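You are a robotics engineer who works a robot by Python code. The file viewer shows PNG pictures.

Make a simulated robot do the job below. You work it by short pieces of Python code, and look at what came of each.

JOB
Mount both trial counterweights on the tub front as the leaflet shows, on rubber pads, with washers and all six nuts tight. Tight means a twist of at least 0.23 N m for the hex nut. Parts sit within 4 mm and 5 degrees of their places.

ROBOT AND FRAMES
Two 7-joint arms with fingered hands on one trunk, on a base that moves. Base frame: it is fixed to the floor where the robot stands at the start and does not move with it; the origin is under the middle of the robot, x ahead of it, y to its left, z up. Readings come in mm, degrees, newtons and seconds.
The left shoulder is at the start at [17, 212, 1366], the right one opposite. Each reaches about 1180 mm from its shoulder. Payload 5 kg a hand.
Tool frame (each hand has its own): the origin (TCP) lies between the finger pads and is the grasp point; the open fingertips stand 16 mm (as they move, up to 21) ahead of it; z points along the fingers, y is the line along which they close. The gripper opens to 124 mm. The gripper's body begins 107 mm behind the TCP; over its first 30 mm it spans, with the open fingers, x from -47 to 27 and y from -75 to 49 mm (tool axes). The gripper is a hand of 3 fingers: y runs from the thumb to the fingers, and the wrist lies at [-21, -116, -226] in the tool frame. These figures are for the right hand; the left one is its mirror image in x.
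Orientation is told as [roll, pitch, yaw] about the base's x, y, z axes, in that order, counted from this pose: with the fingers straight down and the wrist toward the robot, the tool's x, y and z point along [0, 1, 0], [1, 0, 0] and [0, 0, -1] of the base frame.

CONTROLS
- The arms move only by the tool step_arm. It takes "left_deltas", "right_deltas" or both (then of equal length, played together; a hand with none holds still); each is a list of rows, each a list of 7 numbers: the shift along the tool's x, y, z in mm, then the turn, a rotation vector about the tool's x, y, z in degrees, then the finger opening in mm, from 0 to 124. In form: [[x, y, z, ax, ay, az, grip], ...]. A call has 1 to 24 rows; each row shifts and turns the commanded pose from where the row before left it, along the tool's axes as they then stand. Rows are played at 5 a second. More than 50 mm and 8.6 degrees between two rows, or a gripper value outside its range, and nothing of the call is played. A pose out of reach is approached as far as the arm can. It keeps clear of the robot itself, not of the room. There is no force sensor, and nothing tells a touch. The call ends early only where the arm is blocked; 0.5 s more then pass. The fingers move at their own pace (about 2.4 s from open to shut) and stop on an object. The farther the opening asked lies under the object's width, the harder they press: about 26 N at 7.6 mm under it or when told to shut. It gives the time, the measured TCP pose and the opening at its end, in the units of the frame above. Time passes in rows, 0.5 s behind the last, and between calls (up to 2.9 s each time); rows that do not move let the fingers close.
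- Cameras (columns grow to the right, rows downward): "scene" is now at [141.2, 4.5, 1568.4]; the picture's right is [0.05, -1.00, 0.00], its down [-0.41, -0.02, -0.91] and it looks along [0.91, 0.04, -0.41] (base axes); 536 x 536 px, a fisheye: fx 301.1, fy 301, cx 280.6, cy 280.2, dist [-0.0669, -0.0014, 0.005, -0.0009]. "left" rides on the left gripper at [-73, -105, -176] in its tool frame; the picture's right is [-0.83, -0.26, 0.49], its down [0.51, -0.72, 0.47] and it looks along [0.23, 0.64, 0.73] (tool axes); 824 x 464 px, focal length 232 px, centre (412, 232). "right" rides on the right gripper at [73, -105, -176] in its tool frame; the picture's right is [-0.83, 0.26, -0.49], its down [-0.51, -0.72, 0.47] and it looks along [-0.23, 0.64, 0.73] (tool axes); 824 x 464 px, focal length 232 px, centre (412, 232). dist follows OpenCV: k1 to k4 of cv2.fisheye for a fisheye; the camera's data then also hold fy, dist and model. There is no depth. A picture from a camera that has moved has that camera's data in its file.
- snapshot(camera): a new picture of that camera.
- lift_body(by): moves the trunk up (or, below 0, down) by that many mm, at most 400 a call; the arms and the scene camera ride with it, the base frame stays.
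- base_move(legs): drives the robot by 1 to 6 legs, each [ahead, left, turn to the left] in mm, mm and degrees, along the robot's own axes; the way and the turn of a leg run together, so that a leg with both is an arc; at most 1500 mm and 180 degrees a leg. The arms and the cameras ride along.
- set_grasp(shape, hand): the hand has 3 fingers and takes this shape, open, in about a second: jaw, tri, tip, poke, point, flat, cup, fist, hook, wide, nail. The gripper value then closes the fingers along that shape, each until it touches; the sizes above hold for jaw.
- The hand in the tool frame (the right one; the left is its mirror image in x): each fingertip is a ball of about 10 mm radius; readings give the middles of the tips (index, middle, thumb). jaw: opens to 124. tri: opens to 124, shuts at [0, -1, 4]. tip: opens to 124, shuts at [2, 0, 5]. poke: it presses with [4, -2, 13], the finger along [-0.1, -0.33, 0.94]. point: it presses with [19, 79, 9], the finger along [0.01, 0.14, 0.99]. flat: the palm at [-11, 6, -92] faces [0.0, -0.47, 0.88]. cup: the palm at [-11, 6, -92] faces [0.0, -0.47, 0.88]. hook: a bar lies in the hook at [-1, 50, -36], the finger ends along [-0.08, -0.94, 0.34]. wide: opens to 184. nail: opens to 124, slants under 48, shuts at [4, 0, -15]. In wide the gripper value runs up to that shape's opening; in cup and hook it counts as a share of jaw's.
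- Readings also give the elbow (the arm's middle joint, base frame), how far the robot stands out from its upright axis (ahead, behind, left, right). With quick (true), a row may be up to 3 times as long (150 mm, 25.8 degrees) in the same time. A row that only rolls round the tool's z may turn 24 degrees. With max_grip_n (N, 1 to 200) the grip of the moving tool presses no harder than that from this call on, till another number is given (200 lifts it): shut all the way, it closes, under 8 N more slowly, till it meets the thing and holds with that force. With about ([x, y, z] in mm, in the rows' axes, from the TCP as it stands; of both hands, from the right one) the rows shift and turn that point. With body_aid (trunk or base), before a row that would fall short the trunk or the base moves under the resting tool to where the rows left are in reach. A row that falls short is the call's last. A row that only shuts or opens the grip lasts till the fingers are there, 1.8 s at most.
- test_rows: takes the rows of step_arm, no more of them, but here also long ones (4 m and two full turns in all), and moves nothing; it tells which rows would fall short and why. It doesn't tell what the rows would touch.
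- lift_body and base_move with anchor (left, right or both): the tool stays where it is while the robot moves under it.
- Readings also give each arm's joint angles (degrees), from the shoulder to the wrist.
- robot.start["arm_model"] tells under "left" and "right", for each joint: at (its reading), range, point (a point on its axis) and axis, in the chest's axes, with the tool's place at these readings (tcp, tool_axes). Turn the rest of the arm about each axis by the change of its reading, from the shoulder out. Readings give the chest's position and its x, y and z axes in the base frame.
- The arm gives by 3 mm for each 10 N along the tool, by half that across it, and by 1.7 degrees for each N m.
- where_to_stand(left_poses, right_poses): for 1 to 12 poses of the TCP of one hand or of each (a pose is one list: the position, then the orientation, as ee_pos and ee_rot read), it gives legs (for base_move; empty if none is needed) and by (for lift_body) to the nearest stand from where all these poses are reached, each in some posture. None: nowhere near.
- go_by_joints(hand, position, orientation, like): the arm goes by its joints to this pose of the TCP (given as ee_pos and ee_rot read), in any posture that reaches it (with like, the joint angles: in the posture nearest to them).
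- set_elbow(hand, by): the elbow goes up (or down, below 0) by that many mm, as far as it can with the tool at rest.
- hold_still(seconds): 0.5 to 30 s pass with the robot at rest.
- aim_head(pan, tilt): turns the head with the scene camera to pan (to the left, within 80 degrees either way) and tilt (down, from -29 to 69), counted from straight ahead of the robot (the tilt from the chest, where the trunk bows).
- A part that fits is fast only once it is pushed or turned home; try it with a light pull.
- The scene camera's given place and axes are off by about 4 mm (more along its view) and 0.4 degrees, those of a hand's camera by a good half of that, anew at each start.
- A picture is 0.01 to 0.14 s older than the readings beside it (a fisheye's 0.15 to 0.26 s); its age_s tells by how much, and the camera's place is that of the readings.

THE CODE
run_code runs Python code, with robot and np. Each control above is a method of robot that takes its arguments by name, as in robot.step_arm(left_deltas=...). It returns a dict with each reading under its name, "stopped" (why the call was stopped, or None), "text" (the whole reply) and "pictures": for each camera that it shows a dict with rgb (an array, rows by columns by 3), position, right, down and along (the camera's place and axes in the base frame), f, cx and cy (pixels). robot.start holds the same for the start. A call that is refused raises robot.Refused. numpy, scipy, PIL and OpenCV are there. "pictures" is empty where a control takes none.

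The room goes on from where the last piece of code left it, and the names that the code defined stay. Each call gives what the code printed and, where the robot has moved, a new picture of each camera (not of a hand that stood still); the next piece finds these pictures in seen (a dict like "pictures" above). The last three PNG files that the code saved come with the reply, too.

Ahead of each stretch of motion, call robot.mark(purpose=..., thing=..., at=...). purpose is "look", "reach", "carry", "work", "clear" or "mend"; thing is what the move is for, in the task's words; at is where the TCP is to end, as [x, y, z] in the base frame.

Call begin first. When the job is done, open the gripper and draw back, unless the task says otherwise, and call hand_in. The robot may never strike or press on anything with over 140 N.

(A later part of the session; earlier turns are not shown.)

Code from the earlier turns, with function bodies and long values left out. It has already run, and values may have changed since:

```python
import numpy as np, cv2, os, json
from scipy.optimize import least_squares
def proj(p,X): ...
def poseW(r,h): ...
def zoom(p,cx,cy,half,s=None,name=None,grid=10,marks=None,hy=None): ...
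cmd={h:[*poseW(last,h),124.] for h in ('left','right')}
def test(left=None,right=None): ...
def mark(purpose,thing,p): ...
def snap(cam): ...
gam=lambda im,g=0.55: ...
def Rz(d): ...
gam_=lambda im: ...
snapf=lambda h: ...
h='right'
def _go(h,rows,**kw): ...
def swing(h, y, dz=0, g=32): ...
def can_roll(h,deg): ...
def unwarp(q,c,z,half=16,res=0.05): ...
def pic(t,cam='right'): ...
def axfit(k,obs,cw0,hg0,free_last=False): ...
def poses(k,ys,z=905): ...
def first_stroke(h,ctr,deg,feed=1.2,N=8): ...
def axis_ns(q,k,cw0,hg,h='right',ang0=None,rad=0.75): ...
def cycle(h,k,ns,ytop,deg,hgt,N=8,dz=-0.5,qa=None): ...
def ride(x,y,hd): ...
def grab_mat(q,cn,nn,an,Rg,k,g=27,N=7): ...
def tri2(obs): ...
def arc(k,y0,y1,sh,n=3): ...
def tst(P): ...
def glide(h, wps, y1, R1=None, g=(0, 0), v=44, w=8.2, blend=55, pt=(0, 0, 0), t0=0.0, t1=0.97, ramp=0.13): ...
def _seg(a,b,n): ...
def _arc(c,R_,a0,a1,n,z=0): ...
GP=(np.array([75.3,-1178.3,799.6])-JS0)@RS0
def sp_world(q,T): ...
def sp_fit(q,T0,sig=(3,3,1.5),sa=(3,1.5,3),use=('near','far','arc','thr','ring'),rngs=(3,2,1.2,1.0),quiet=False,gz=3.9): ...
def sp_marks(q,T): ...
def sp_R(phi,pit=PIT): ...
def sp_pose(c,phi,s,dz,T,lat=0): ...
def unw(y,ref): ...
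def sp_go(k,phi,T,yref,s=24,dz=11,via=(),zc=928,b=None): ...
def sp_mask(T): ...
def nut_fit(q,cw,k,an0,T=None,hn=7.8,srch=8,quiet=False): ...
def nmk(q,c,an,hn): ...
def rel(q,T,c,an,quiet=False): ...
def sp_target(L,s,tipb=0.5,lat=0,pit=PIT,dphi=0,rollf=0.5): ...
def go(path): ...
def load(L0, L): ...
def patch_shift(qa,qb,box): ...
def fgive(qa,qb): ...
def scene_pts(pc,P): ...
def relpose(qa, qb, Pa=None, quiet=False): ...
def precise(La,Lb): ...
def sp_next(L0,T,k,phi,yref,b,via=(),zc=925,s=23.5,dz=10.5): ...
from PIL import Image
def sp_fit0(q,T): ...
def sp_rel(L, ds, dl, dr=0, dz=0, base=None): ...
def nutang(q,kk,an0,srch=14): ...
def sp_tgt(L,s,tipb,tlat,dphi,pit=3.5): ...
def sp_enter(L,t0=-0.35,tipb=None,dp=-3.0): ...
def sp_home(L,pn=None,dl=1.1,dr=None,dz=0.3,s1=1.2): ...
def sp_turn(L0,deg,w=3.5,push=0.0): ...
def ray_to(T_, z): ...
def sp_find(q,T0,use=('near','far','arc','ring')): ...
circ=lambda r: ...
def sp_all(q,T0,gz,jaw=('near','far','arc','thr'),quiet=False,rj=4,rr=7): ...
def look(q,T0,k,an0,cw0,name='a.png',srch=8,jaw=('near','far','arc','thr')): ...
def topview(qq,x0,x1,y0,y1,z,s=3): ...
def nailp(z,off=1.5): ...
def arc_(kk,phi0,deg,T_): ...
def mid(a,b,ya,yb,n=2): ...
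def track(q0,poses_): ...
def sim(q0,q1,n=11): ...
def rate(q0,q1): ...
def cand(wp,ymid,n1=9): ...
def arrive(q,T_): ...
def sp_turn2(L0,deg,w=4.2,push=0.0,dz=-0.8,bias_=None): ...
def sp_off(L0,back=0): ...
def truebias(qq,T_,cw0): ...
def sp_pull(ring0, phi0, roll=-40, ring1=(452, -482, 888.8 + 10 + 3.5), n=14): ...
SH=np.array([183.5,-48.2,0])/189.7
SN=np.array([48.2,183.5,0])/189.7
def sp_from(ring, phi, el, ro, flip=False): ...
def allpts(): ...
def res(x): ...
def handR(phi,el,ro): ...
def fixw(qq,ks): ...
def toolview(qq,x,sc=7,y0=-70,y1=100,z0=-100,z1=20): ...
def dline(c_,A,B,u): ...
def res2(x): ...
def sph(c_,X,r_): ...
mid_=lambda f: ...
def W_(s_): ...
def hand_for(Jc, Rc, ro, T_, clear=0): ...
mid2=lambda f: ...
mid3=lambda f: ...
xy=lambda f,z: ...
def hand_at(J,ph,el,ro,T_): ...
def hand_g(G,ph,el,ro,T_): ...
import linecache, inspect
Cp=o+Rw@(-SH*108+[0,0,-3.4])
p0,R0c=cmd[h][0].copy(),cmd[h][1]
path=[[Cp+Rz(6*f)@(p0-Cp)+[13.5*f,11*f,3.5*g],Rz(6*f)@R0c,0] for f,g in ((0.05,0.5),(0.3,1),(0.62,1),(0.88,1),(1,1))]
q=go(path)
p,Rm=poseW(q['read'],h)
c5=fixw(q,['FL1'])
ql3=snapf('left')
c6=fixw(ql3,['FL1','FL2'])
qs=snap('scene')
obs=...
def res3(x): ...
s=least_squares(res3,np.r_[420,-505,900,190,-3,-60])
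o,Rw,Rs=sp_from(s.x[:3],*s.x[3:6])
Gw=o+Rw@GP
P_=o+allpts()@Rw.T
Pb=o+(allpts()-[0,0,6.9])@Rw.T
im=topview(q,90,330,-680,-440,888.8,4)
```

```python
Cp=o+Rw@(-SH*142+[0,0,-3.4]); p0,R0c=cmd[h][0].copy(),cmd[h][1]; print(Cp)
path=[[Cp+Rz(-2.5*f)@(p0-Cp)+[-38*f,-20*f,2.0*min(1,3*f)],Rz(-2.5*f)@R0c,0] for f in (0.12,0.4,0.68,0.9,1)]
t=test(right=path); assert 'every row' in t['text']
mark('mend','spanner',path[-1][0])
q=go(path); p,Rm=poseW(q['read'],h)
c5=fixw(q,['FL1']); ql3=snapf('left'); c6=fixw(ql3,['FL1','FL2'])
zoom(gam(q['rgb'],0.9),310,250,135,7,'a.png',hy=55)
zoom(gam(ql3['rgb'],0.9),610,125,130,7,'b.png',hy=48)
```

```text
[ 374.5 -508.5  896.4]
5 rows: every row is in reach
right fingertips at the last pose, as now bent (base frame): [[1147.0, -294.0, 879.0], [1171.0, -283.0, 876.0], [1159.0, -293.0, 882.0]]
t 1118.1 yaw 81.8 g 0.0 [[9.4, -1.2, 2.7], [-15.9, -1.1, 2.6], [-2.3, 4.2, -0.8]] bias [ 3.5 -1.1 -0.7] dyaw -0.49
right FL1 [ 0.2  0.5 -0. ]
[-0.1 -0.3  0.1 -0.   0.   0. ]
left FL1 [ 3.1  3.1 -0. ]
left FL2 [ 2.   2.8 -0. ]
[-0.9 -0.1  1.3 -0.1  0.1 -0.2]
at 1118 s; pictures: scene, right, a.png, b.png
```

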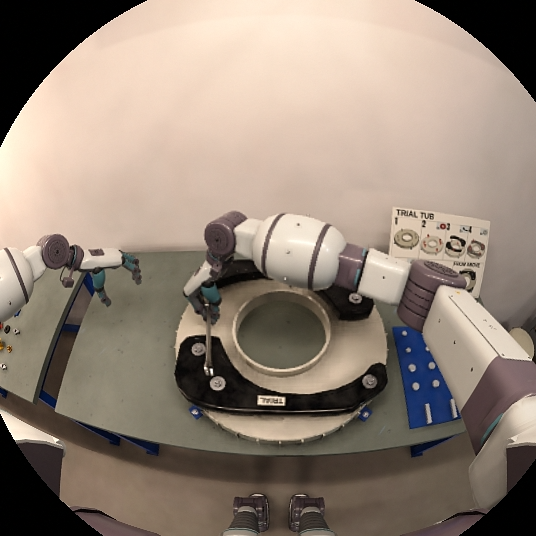

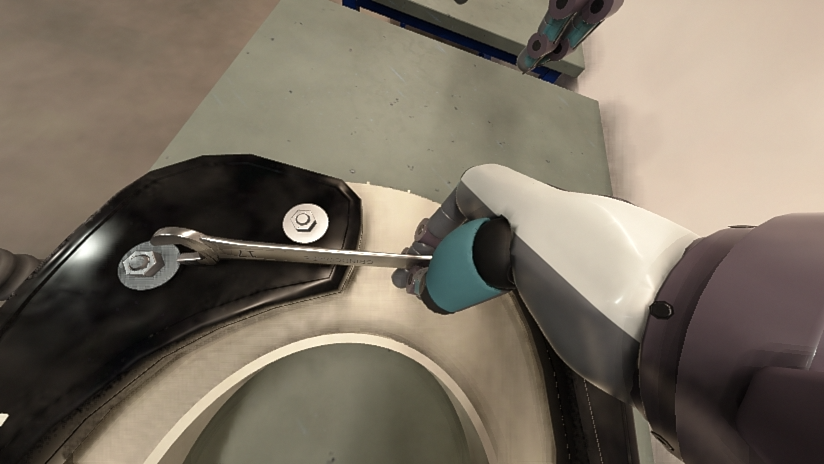

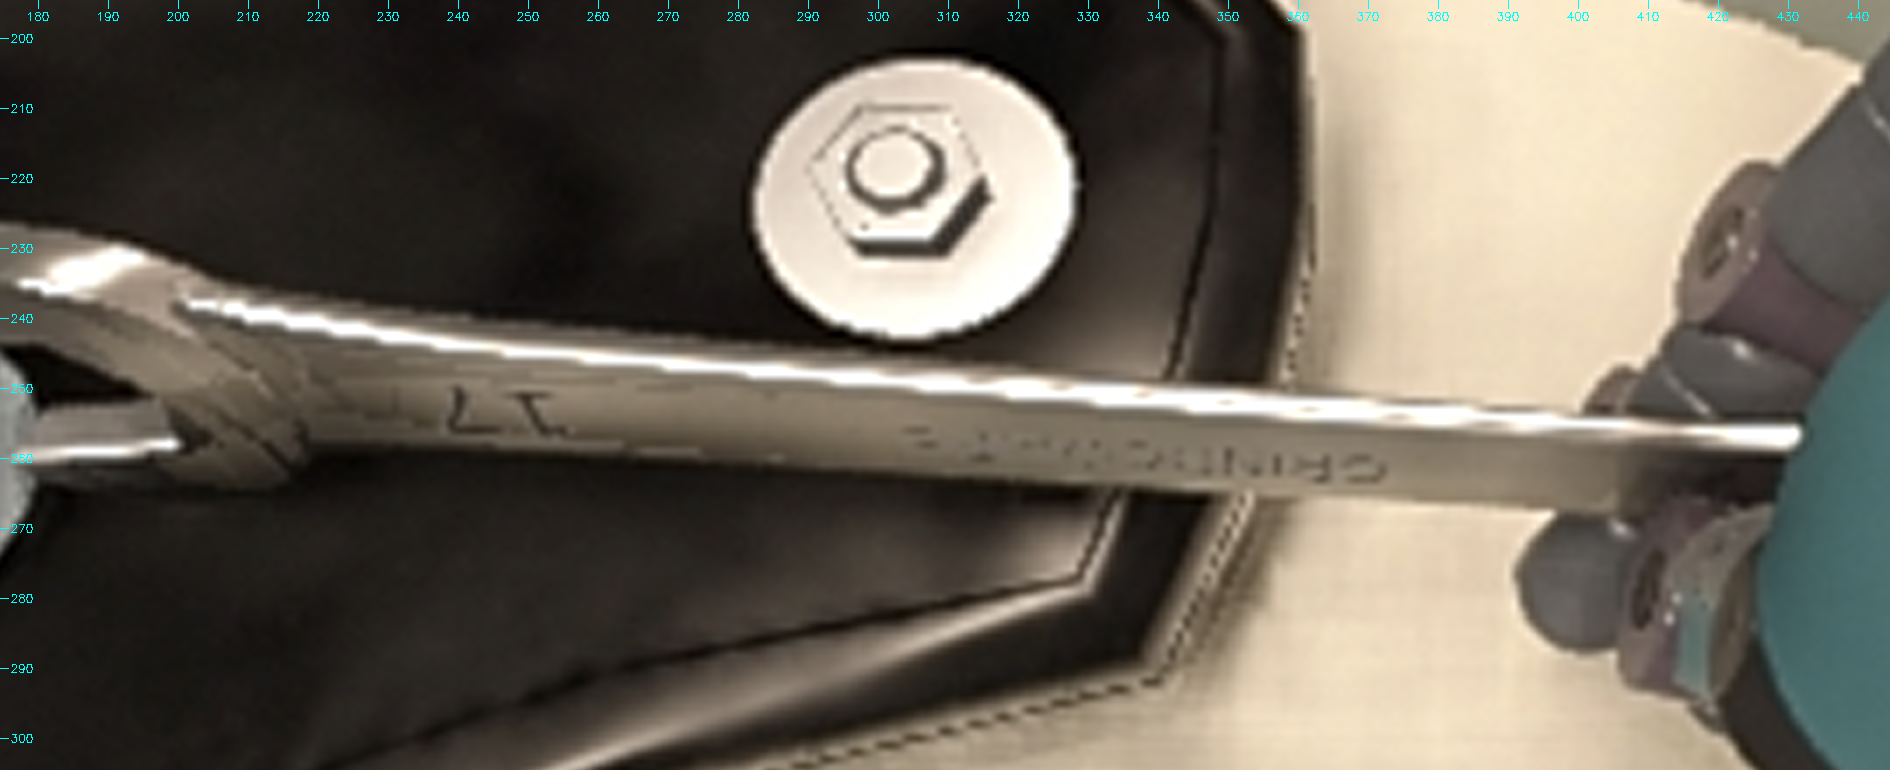

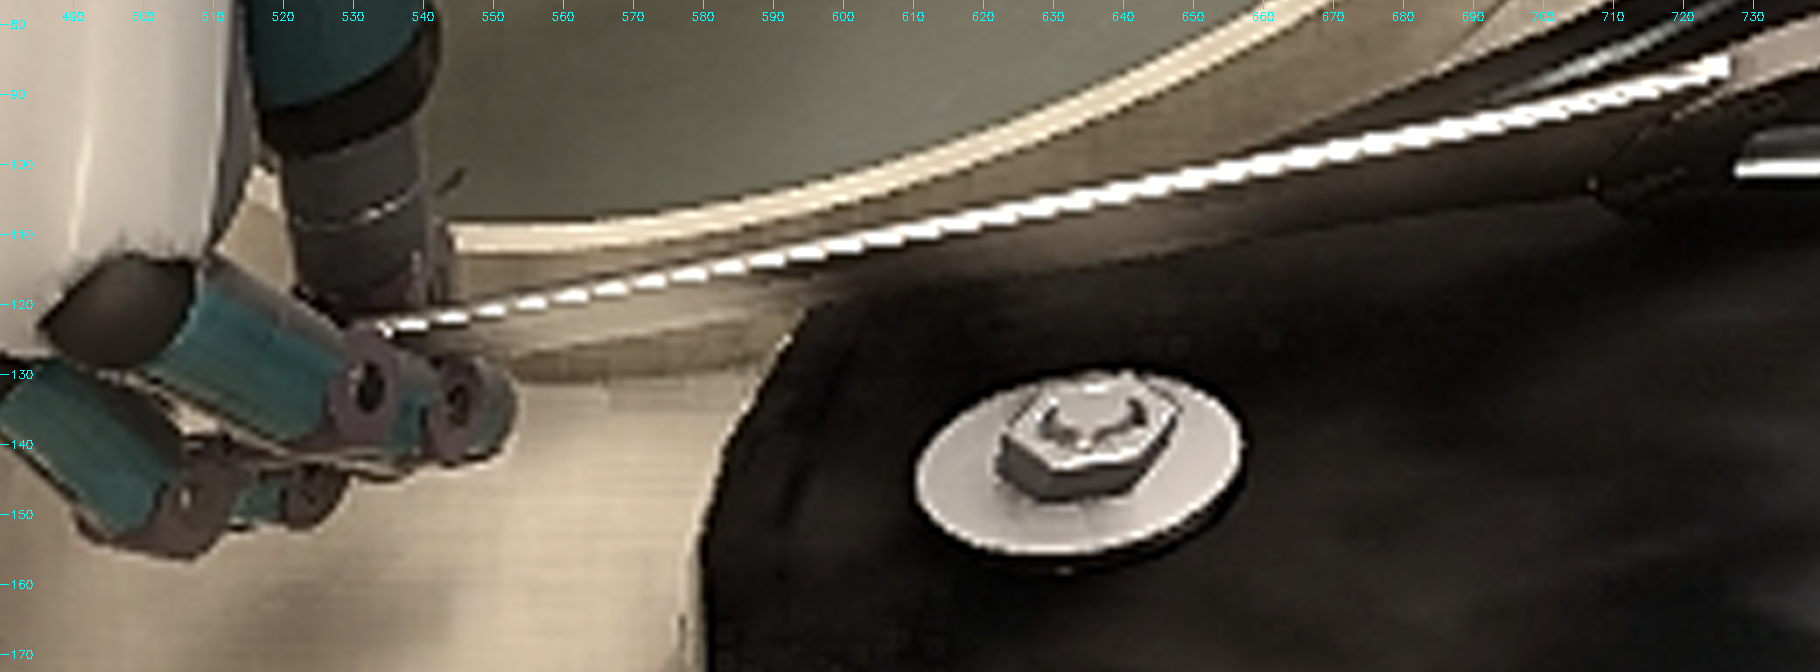

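```python
zoom(gam(q['rgb'],0.8),175,252,60,14,'a.png',hy=36)
zoom(gam(ql3['rgb'],0.8),755,92,60,14,'b.png',hy=32)
qs=snap('scene'); zoom(gam_(qs['rgb']),210,340,55,9,'c.png',hy=55)
```

```text
at 1118 s; pictures: a.png, b.png, c.png
```

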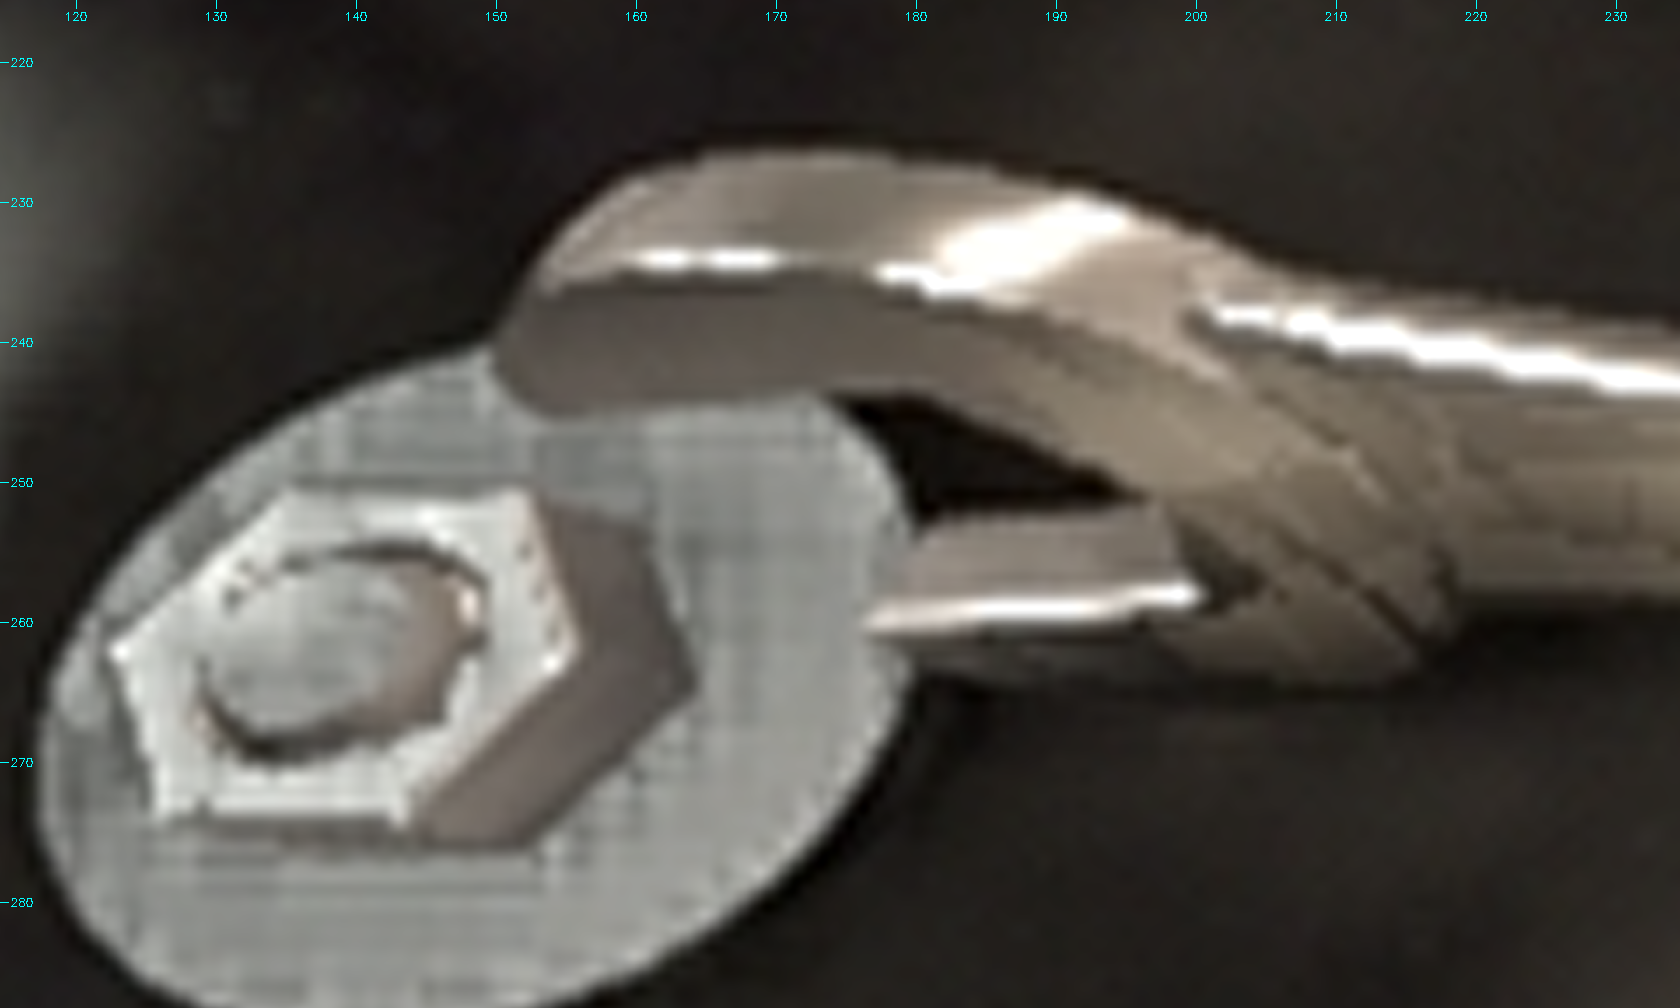

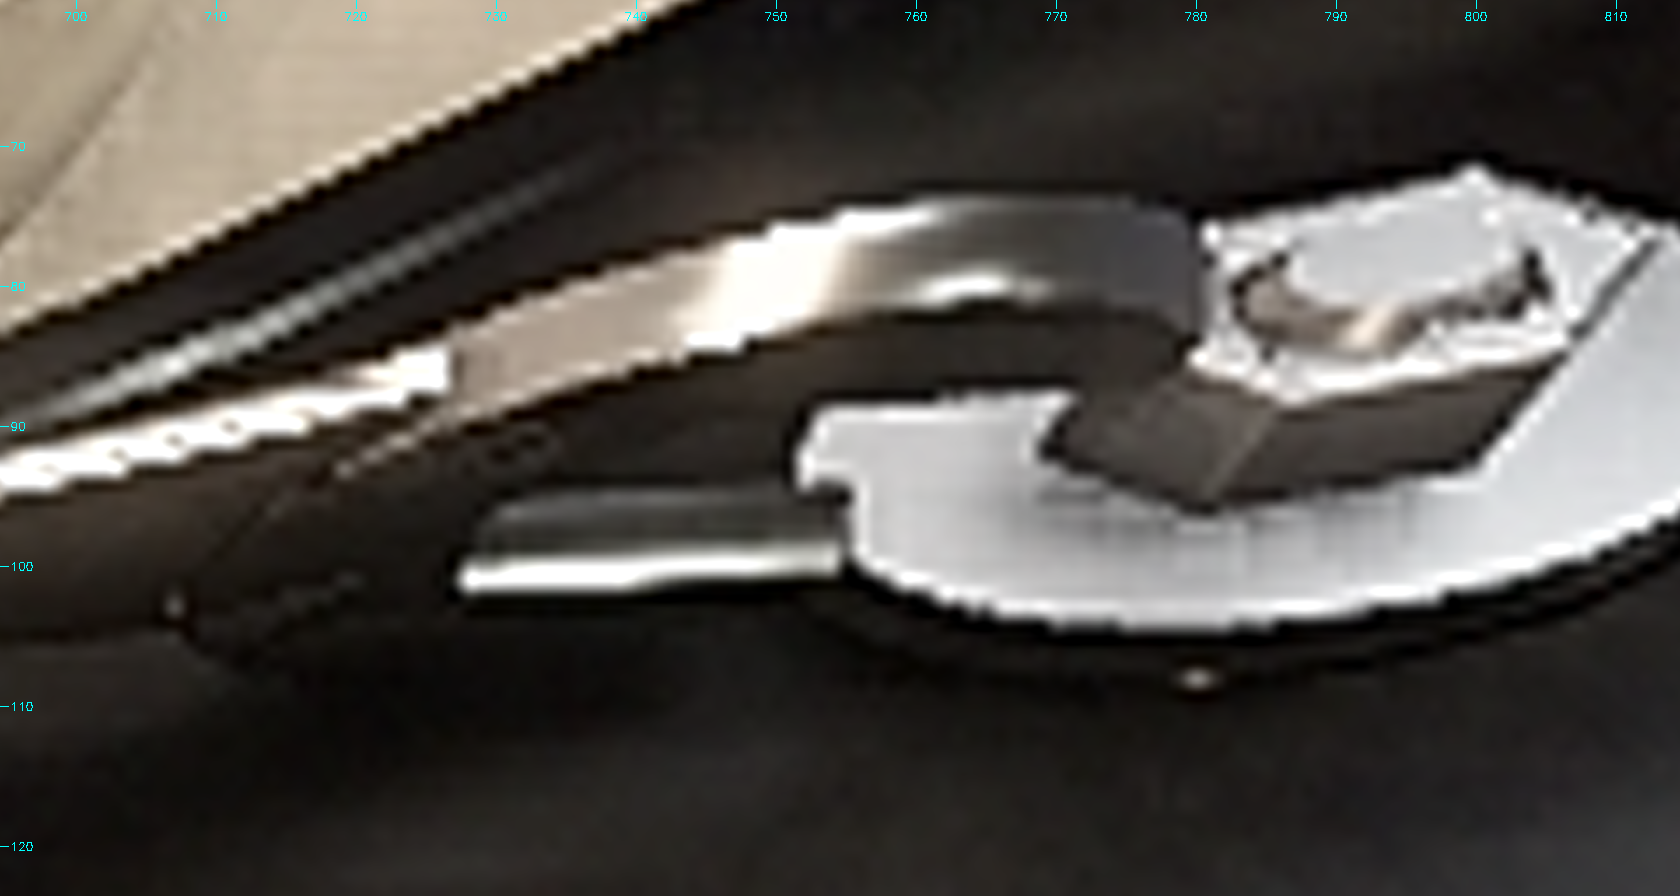

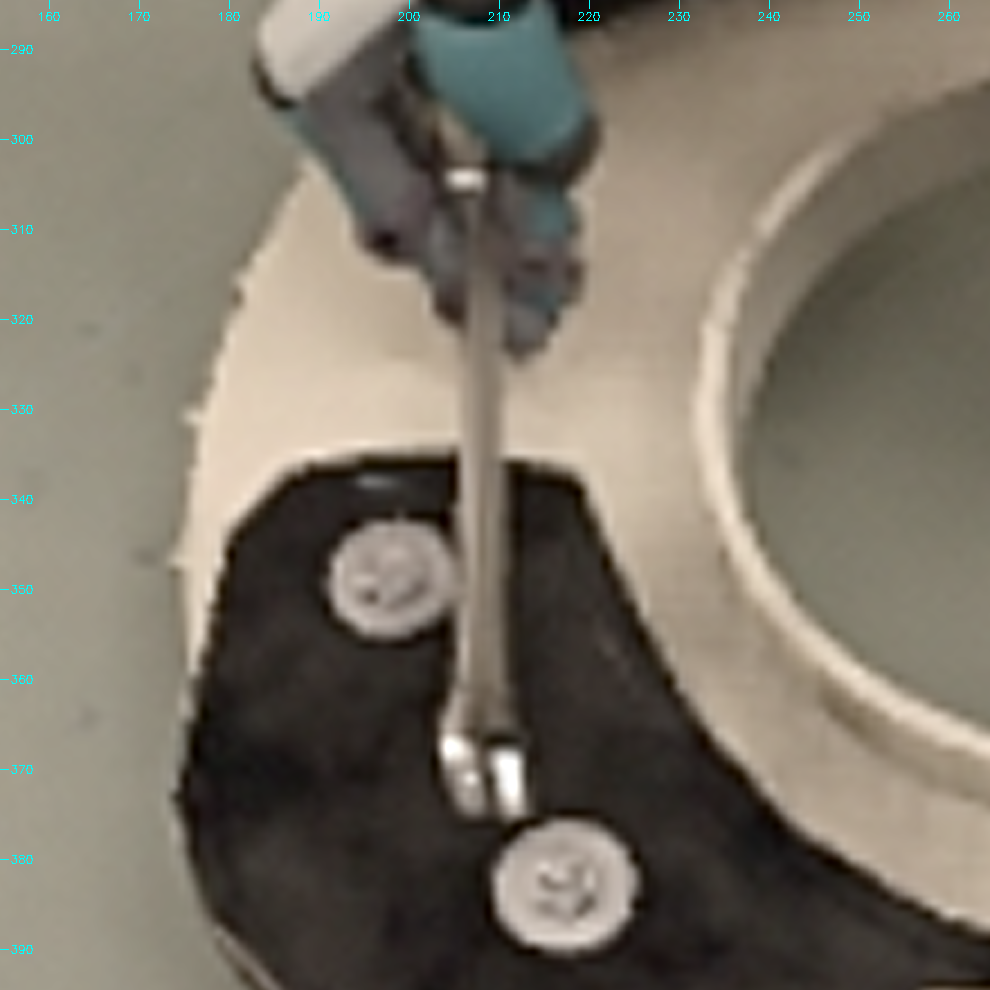

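```python
obs=[(c6,[12.9,-8.8,-6.9],(779,86)),(c6,[12.9,8.8,-6.9],(754.7,100.3)),(c6,[12.9,8.8,0],(754.5,94)),(c6,[-4.9,8.8,-6.9],(727.5,101.7)),(c5,[-4.9,8.8,0],(200,258.5)),(c5,[-4.9,-8.8,0],(180,243.7)),(c5,[12.9,8.8,0],(176,260.5)),(c5,[12.9,-8.8,0],(153.5,245.3))]
def res3(x):
    o,Rw,_=sp_from(x[:3],*x[3:6]); e=[proj(c_,o+Rw@np.array(P,float))-u_ for c_,P,u_ in obs]
    def L(sg,z,a=50,b=175): return o+Rw@(-SH*a+SN*sg*W_(a)+[0,0,z]),o+Rw@(-SH*b+SN*sg*W_(b)+[0,0,z])
    e.append([dline(c5,*L(-1,-0.8),(300,250)),dline(c5,*L(-1,-0.8),(425,258)),dline(c5,*L(1,-0.8),(300,262.5)),dline(c5,*L(1,-0.8),(395,267.3)),dline(c6,*L(-1,-1.5),(550,120.3)),dline(c6,*L(-1,-1.5),(660,99.3)),dline(c6,*L(1,-6),(560,126.3)),dline(c6,*L(1,-6),(640,114.5))])
    return np.concatenate(e)
s=least_squares(res3,np.r_[362,-522,900,190,-3,-70]); print(s.x,s.fun.round(1).tolist())
o,Rw,Rs=sp_from(s.x[:3],*s.x[3:6]); Gw=o+Rw@GP; print('jaw',o,'GP',Gw,'in tool',Rm.T@(Gw-p),(Rm.T@Rs).round(2).tolist())
P_=o+allpts()@Rw.T; Pb=o+(allpts()-[0,0,6.9])@Rw.T; print('lowest',Pb[np.argmin(Pb[:,2]+1000*(Pb[:,0]>280))])
zoom(gam(q['rgb'],1.1),290,250,150,6,'a.png',hy=42,marks=proj(c5,P_))
for X in np.array(q['read']['right_fingertips']):
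    d=Rw.T@(p+Rm@X-o); print('tip: along',round(-d@SH,1),'across',round(d@SN,1),'off the middle plane',round(d[2]+3.4,1), (p+Rm@X).round(1))
print(p,Rm.round(2))
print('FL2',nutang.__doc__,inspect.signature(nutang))
```

```text
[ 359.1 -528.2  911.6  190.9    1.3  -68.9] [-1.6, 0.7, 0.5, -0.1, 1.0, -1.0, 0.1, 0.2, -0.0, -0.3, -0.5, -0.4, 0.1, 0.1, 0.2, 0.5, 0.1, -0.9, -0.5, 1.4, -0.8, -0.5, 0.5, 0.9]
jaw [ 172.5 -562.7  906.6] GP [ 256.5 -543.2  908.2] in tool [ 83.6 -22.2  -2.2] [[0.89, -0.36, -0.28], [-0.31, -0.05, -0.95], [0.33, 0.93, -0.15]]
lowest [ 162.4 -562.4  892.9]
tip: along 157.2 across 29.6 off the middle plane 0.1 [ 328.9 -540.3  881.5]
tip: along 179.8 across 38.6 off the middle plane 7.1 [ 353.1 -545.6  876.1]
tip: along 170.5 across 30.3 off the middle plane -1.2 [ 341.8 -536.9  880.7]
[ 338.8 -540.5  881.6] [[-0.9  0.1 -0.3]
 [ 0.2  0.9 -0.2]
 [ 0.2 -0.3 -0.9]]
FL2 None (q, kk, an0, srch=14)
at 1118 s; pictures: a.png
```

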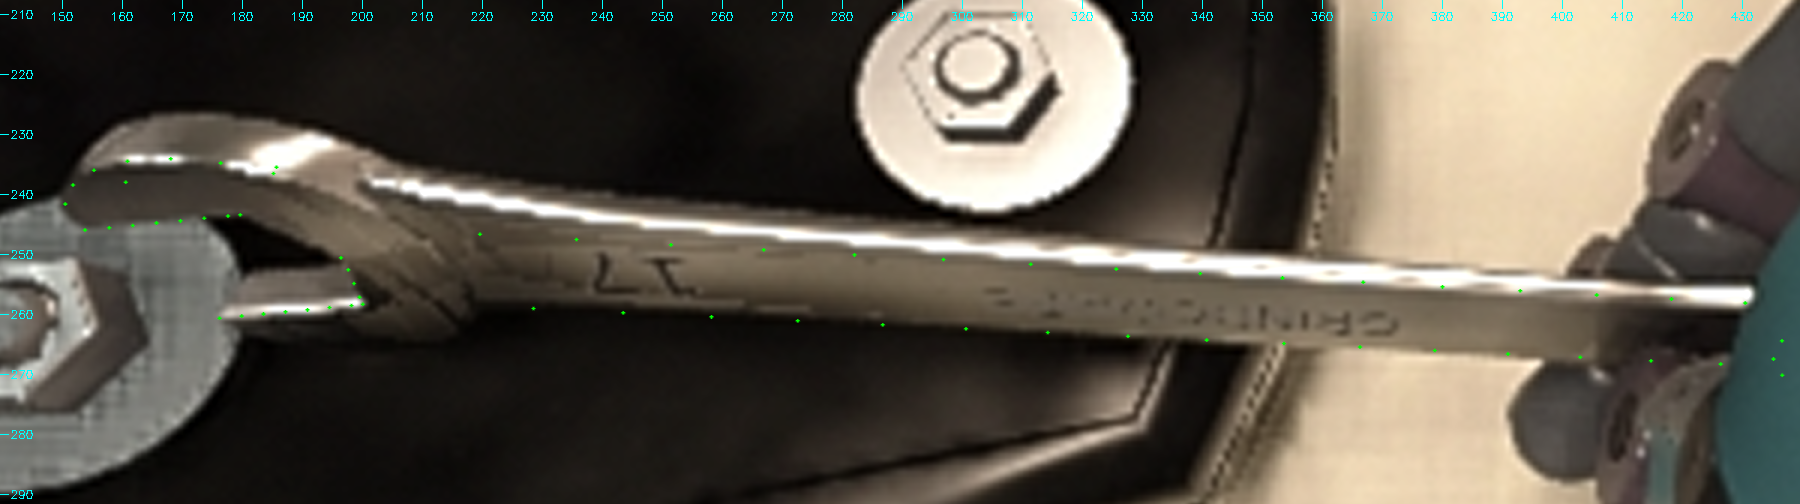

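```python
Cp=o+Rw@(-SH*170+[0,0,-3.4]); p0,R0c=cmd[h][0].copy(),cmd[h][1]; print(Cp)
path=[[Cp+Rz(-9*g)@(p0-Cp)+[-11*f,-13*g,-7*g],Rz(-9*g)@R0c,0] for f,g in ((0.0,0.15),(0.1,0.5),(0.4,0.85),(0.8,1),(1,1))]
t=test(right=path); assert 'every row' in t['text']
mark('mend','spanner',path[-1][0])
q=go(path); p,Rm=poseW(q['read'],h)
c5=fixw(q,['FL2']); ql3=snapf('left'); c6=fixw(ql3,['FL2'])
zoom(gam(q['rgb'],0.8),190,265,60,14,'a.png',hy=36)
zoom(gam(ql3['rgb'],0.8),755,100,60,14,'b.png',hy=32)
zoom(gam(ql3['rgb'],0.9),620,115,130,7,'c.png',hy=48)
```

```text
[ 338.9 -527.4  909.3]
5 rows: every row is in reach
right fingertips at the last pose, as now bent (base frame): [[1149.0, -314.0, 875.0], [1171.0, -305.0, 869.0], [1157.0, -305.0, 875.0]]
t 1119.6 yaw 72.8 g 0.0 [[9.9, 10.4, 5.8], [-16.0, 2.6, 3.6], [1.3, 0.5, 0.9]] bias [ 2.5  0.1 -0.7] dyaw -0.47
right FL2 [-0.1  0.1  0. ]
[ 0.1 -0.1 -0.1 -0.  -0.  -0. ]
left FL2 [ 2.   2.8 -0. ]
[-1.1 -0.8  0.7 -0.1  0.1 -0.1]
at 1120 s; pictures: scene, right, a.png, b.png, c.png
```

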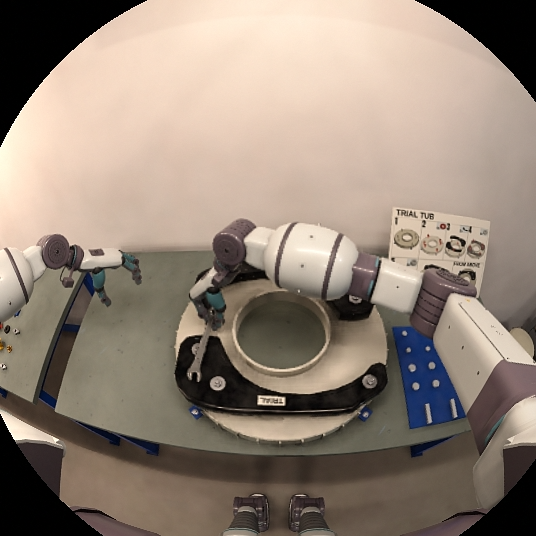

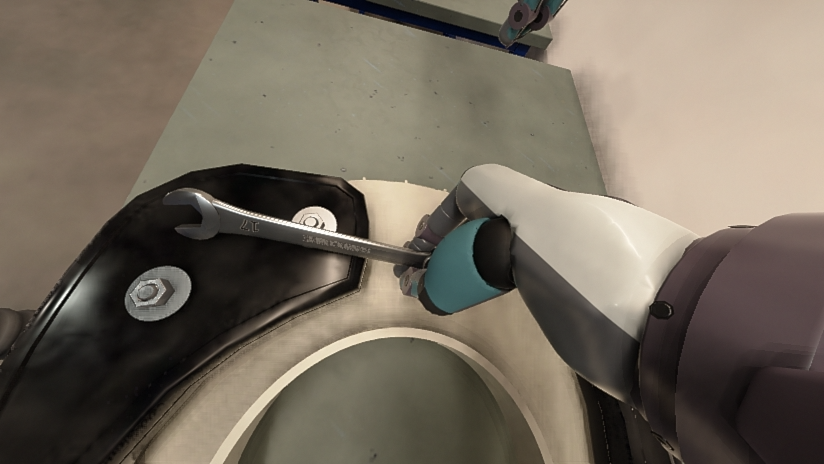

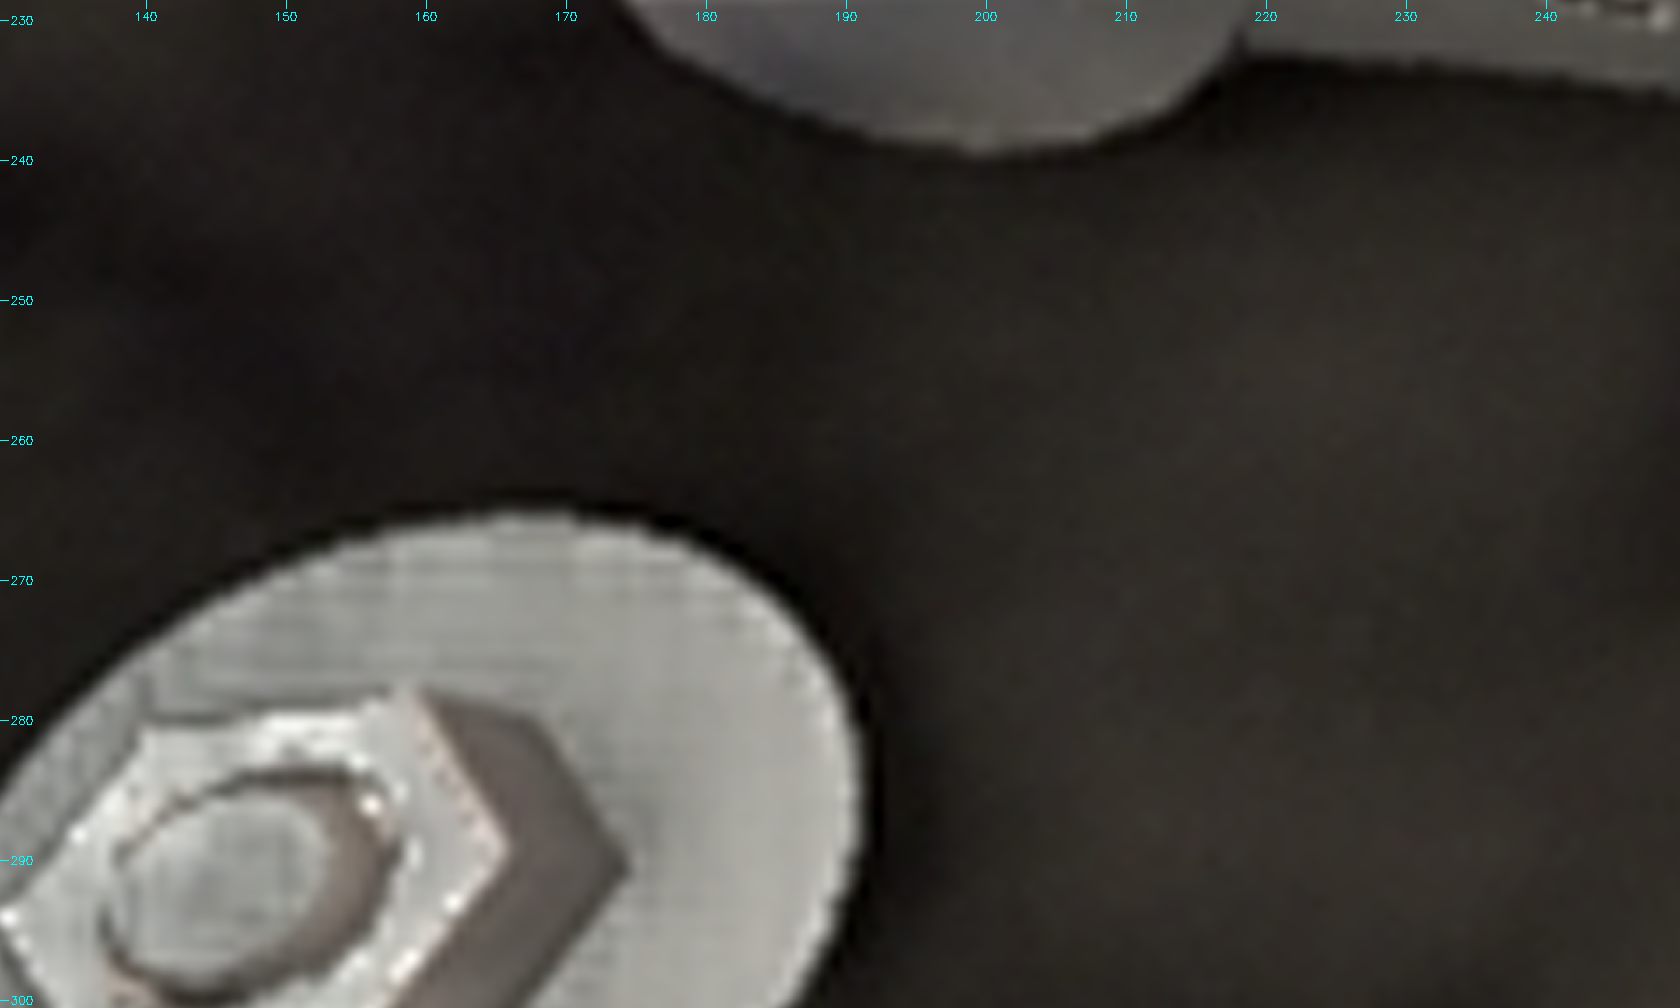

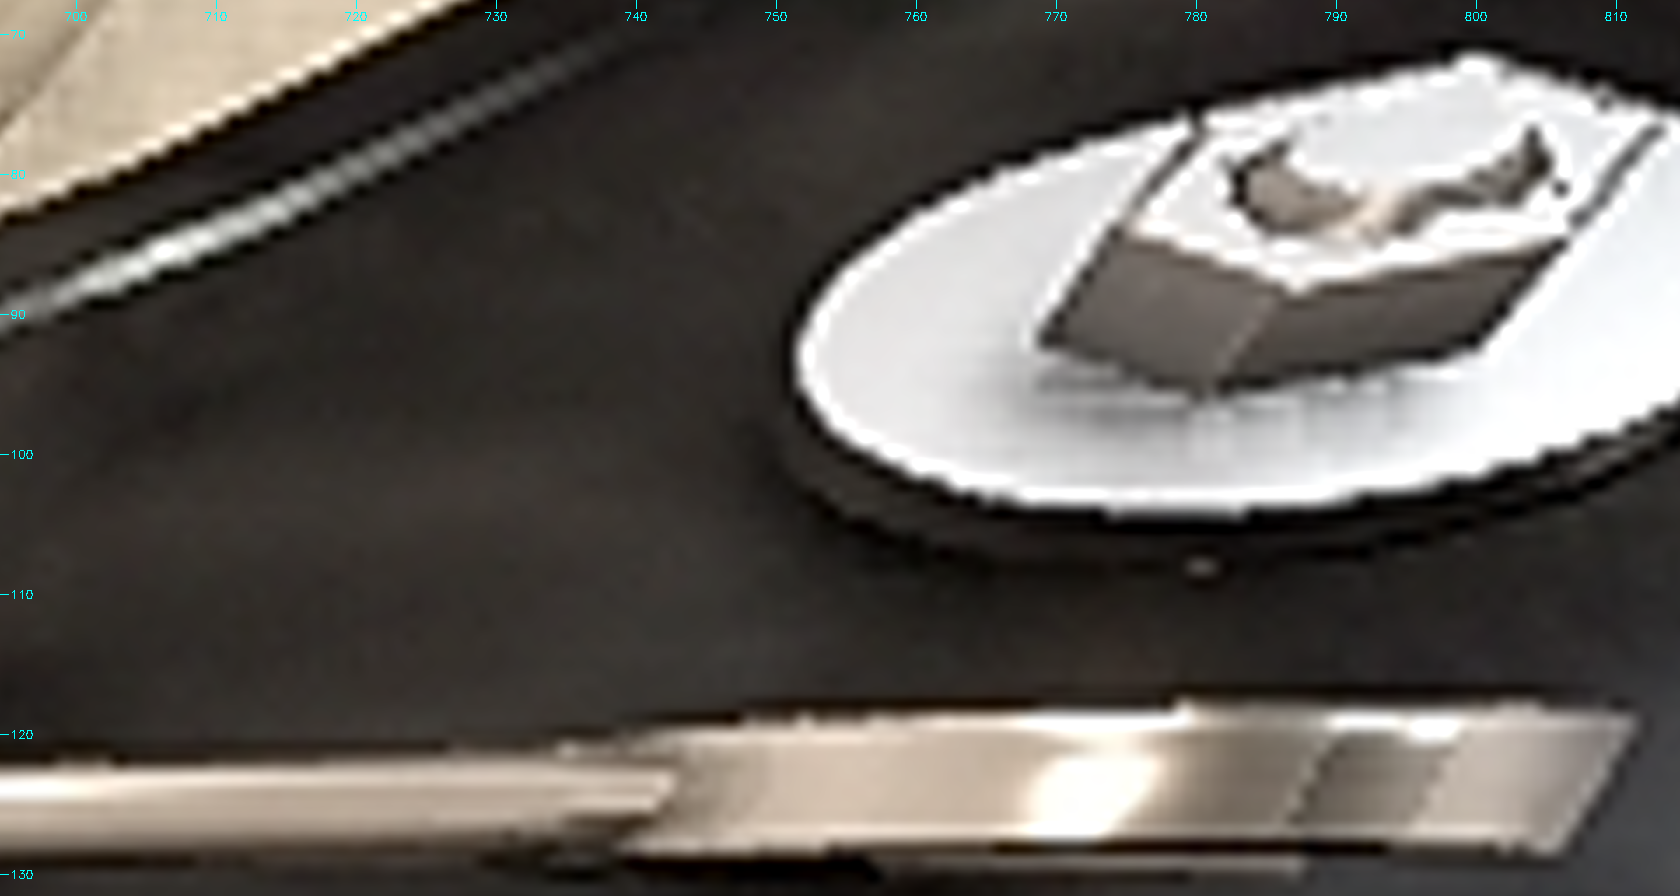

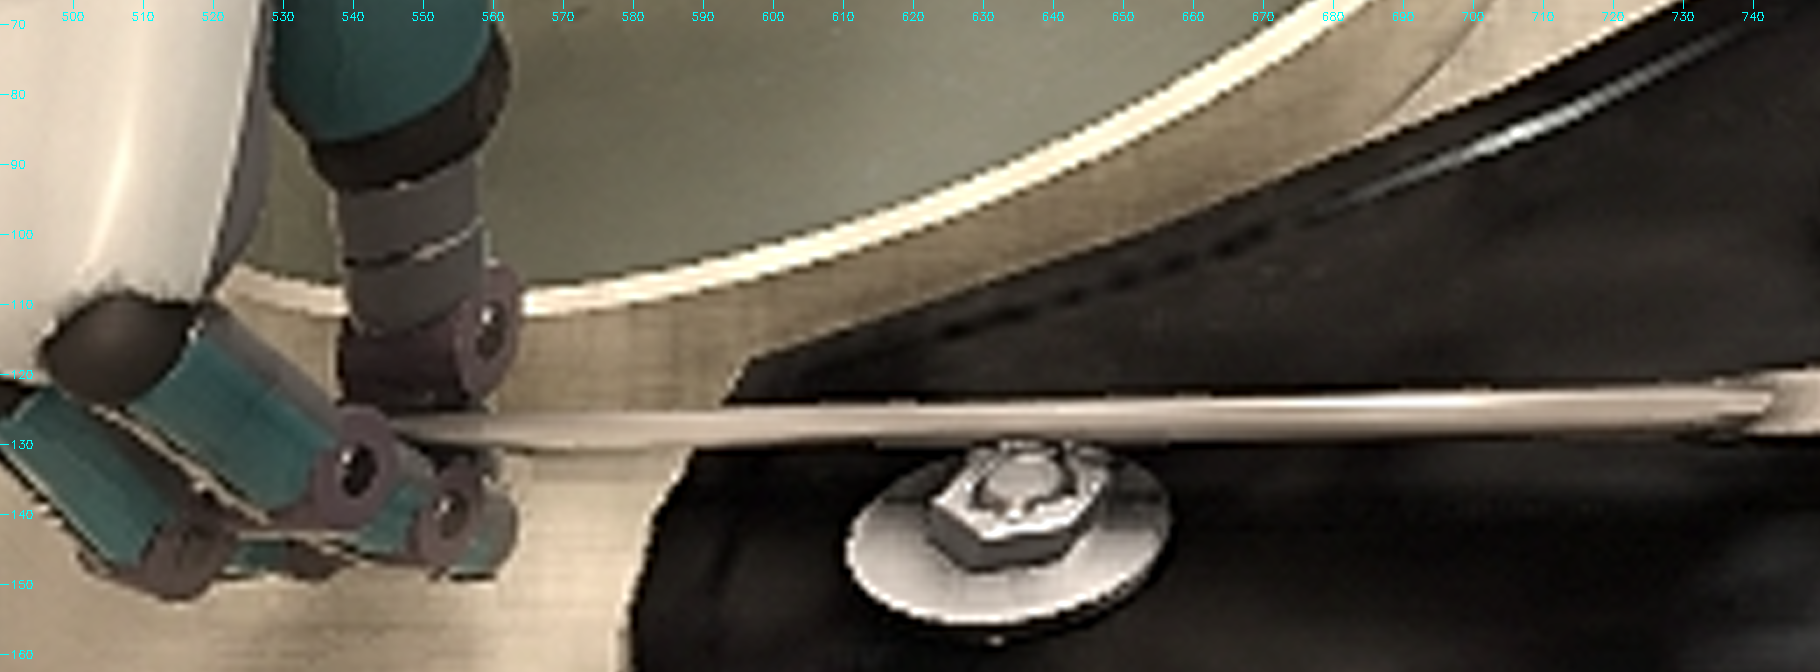

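```python
c5=fixw(q,['FL1']); c6=fixw(ql3,['FL1','FL2'])
zoom(gam(q['rgb'],0.7),200,215,50,16,'a.png',hy=32)
zoom(gam(q['rgb'],0.8),340,245,100,9,'b.png',hy=45)
qs=snap('scene'); zoom(gam_(qs['rgb']),205,340,55,9,'c.png',hy=55)
```

```text
right FL1 [ 0.3  0.5 -0. ]
[-0.2 -0.3  0.1 -0.   0.   0. ]
left FL1 [ 2.9  3.1 -0. ]
left FL2 [ 2.   2.8 -0. ]
[-0.9 -0.3  1.1 -0.1  0.1 -0.2]
at 1120 s; pictures: a.png, b.png, c.png
```

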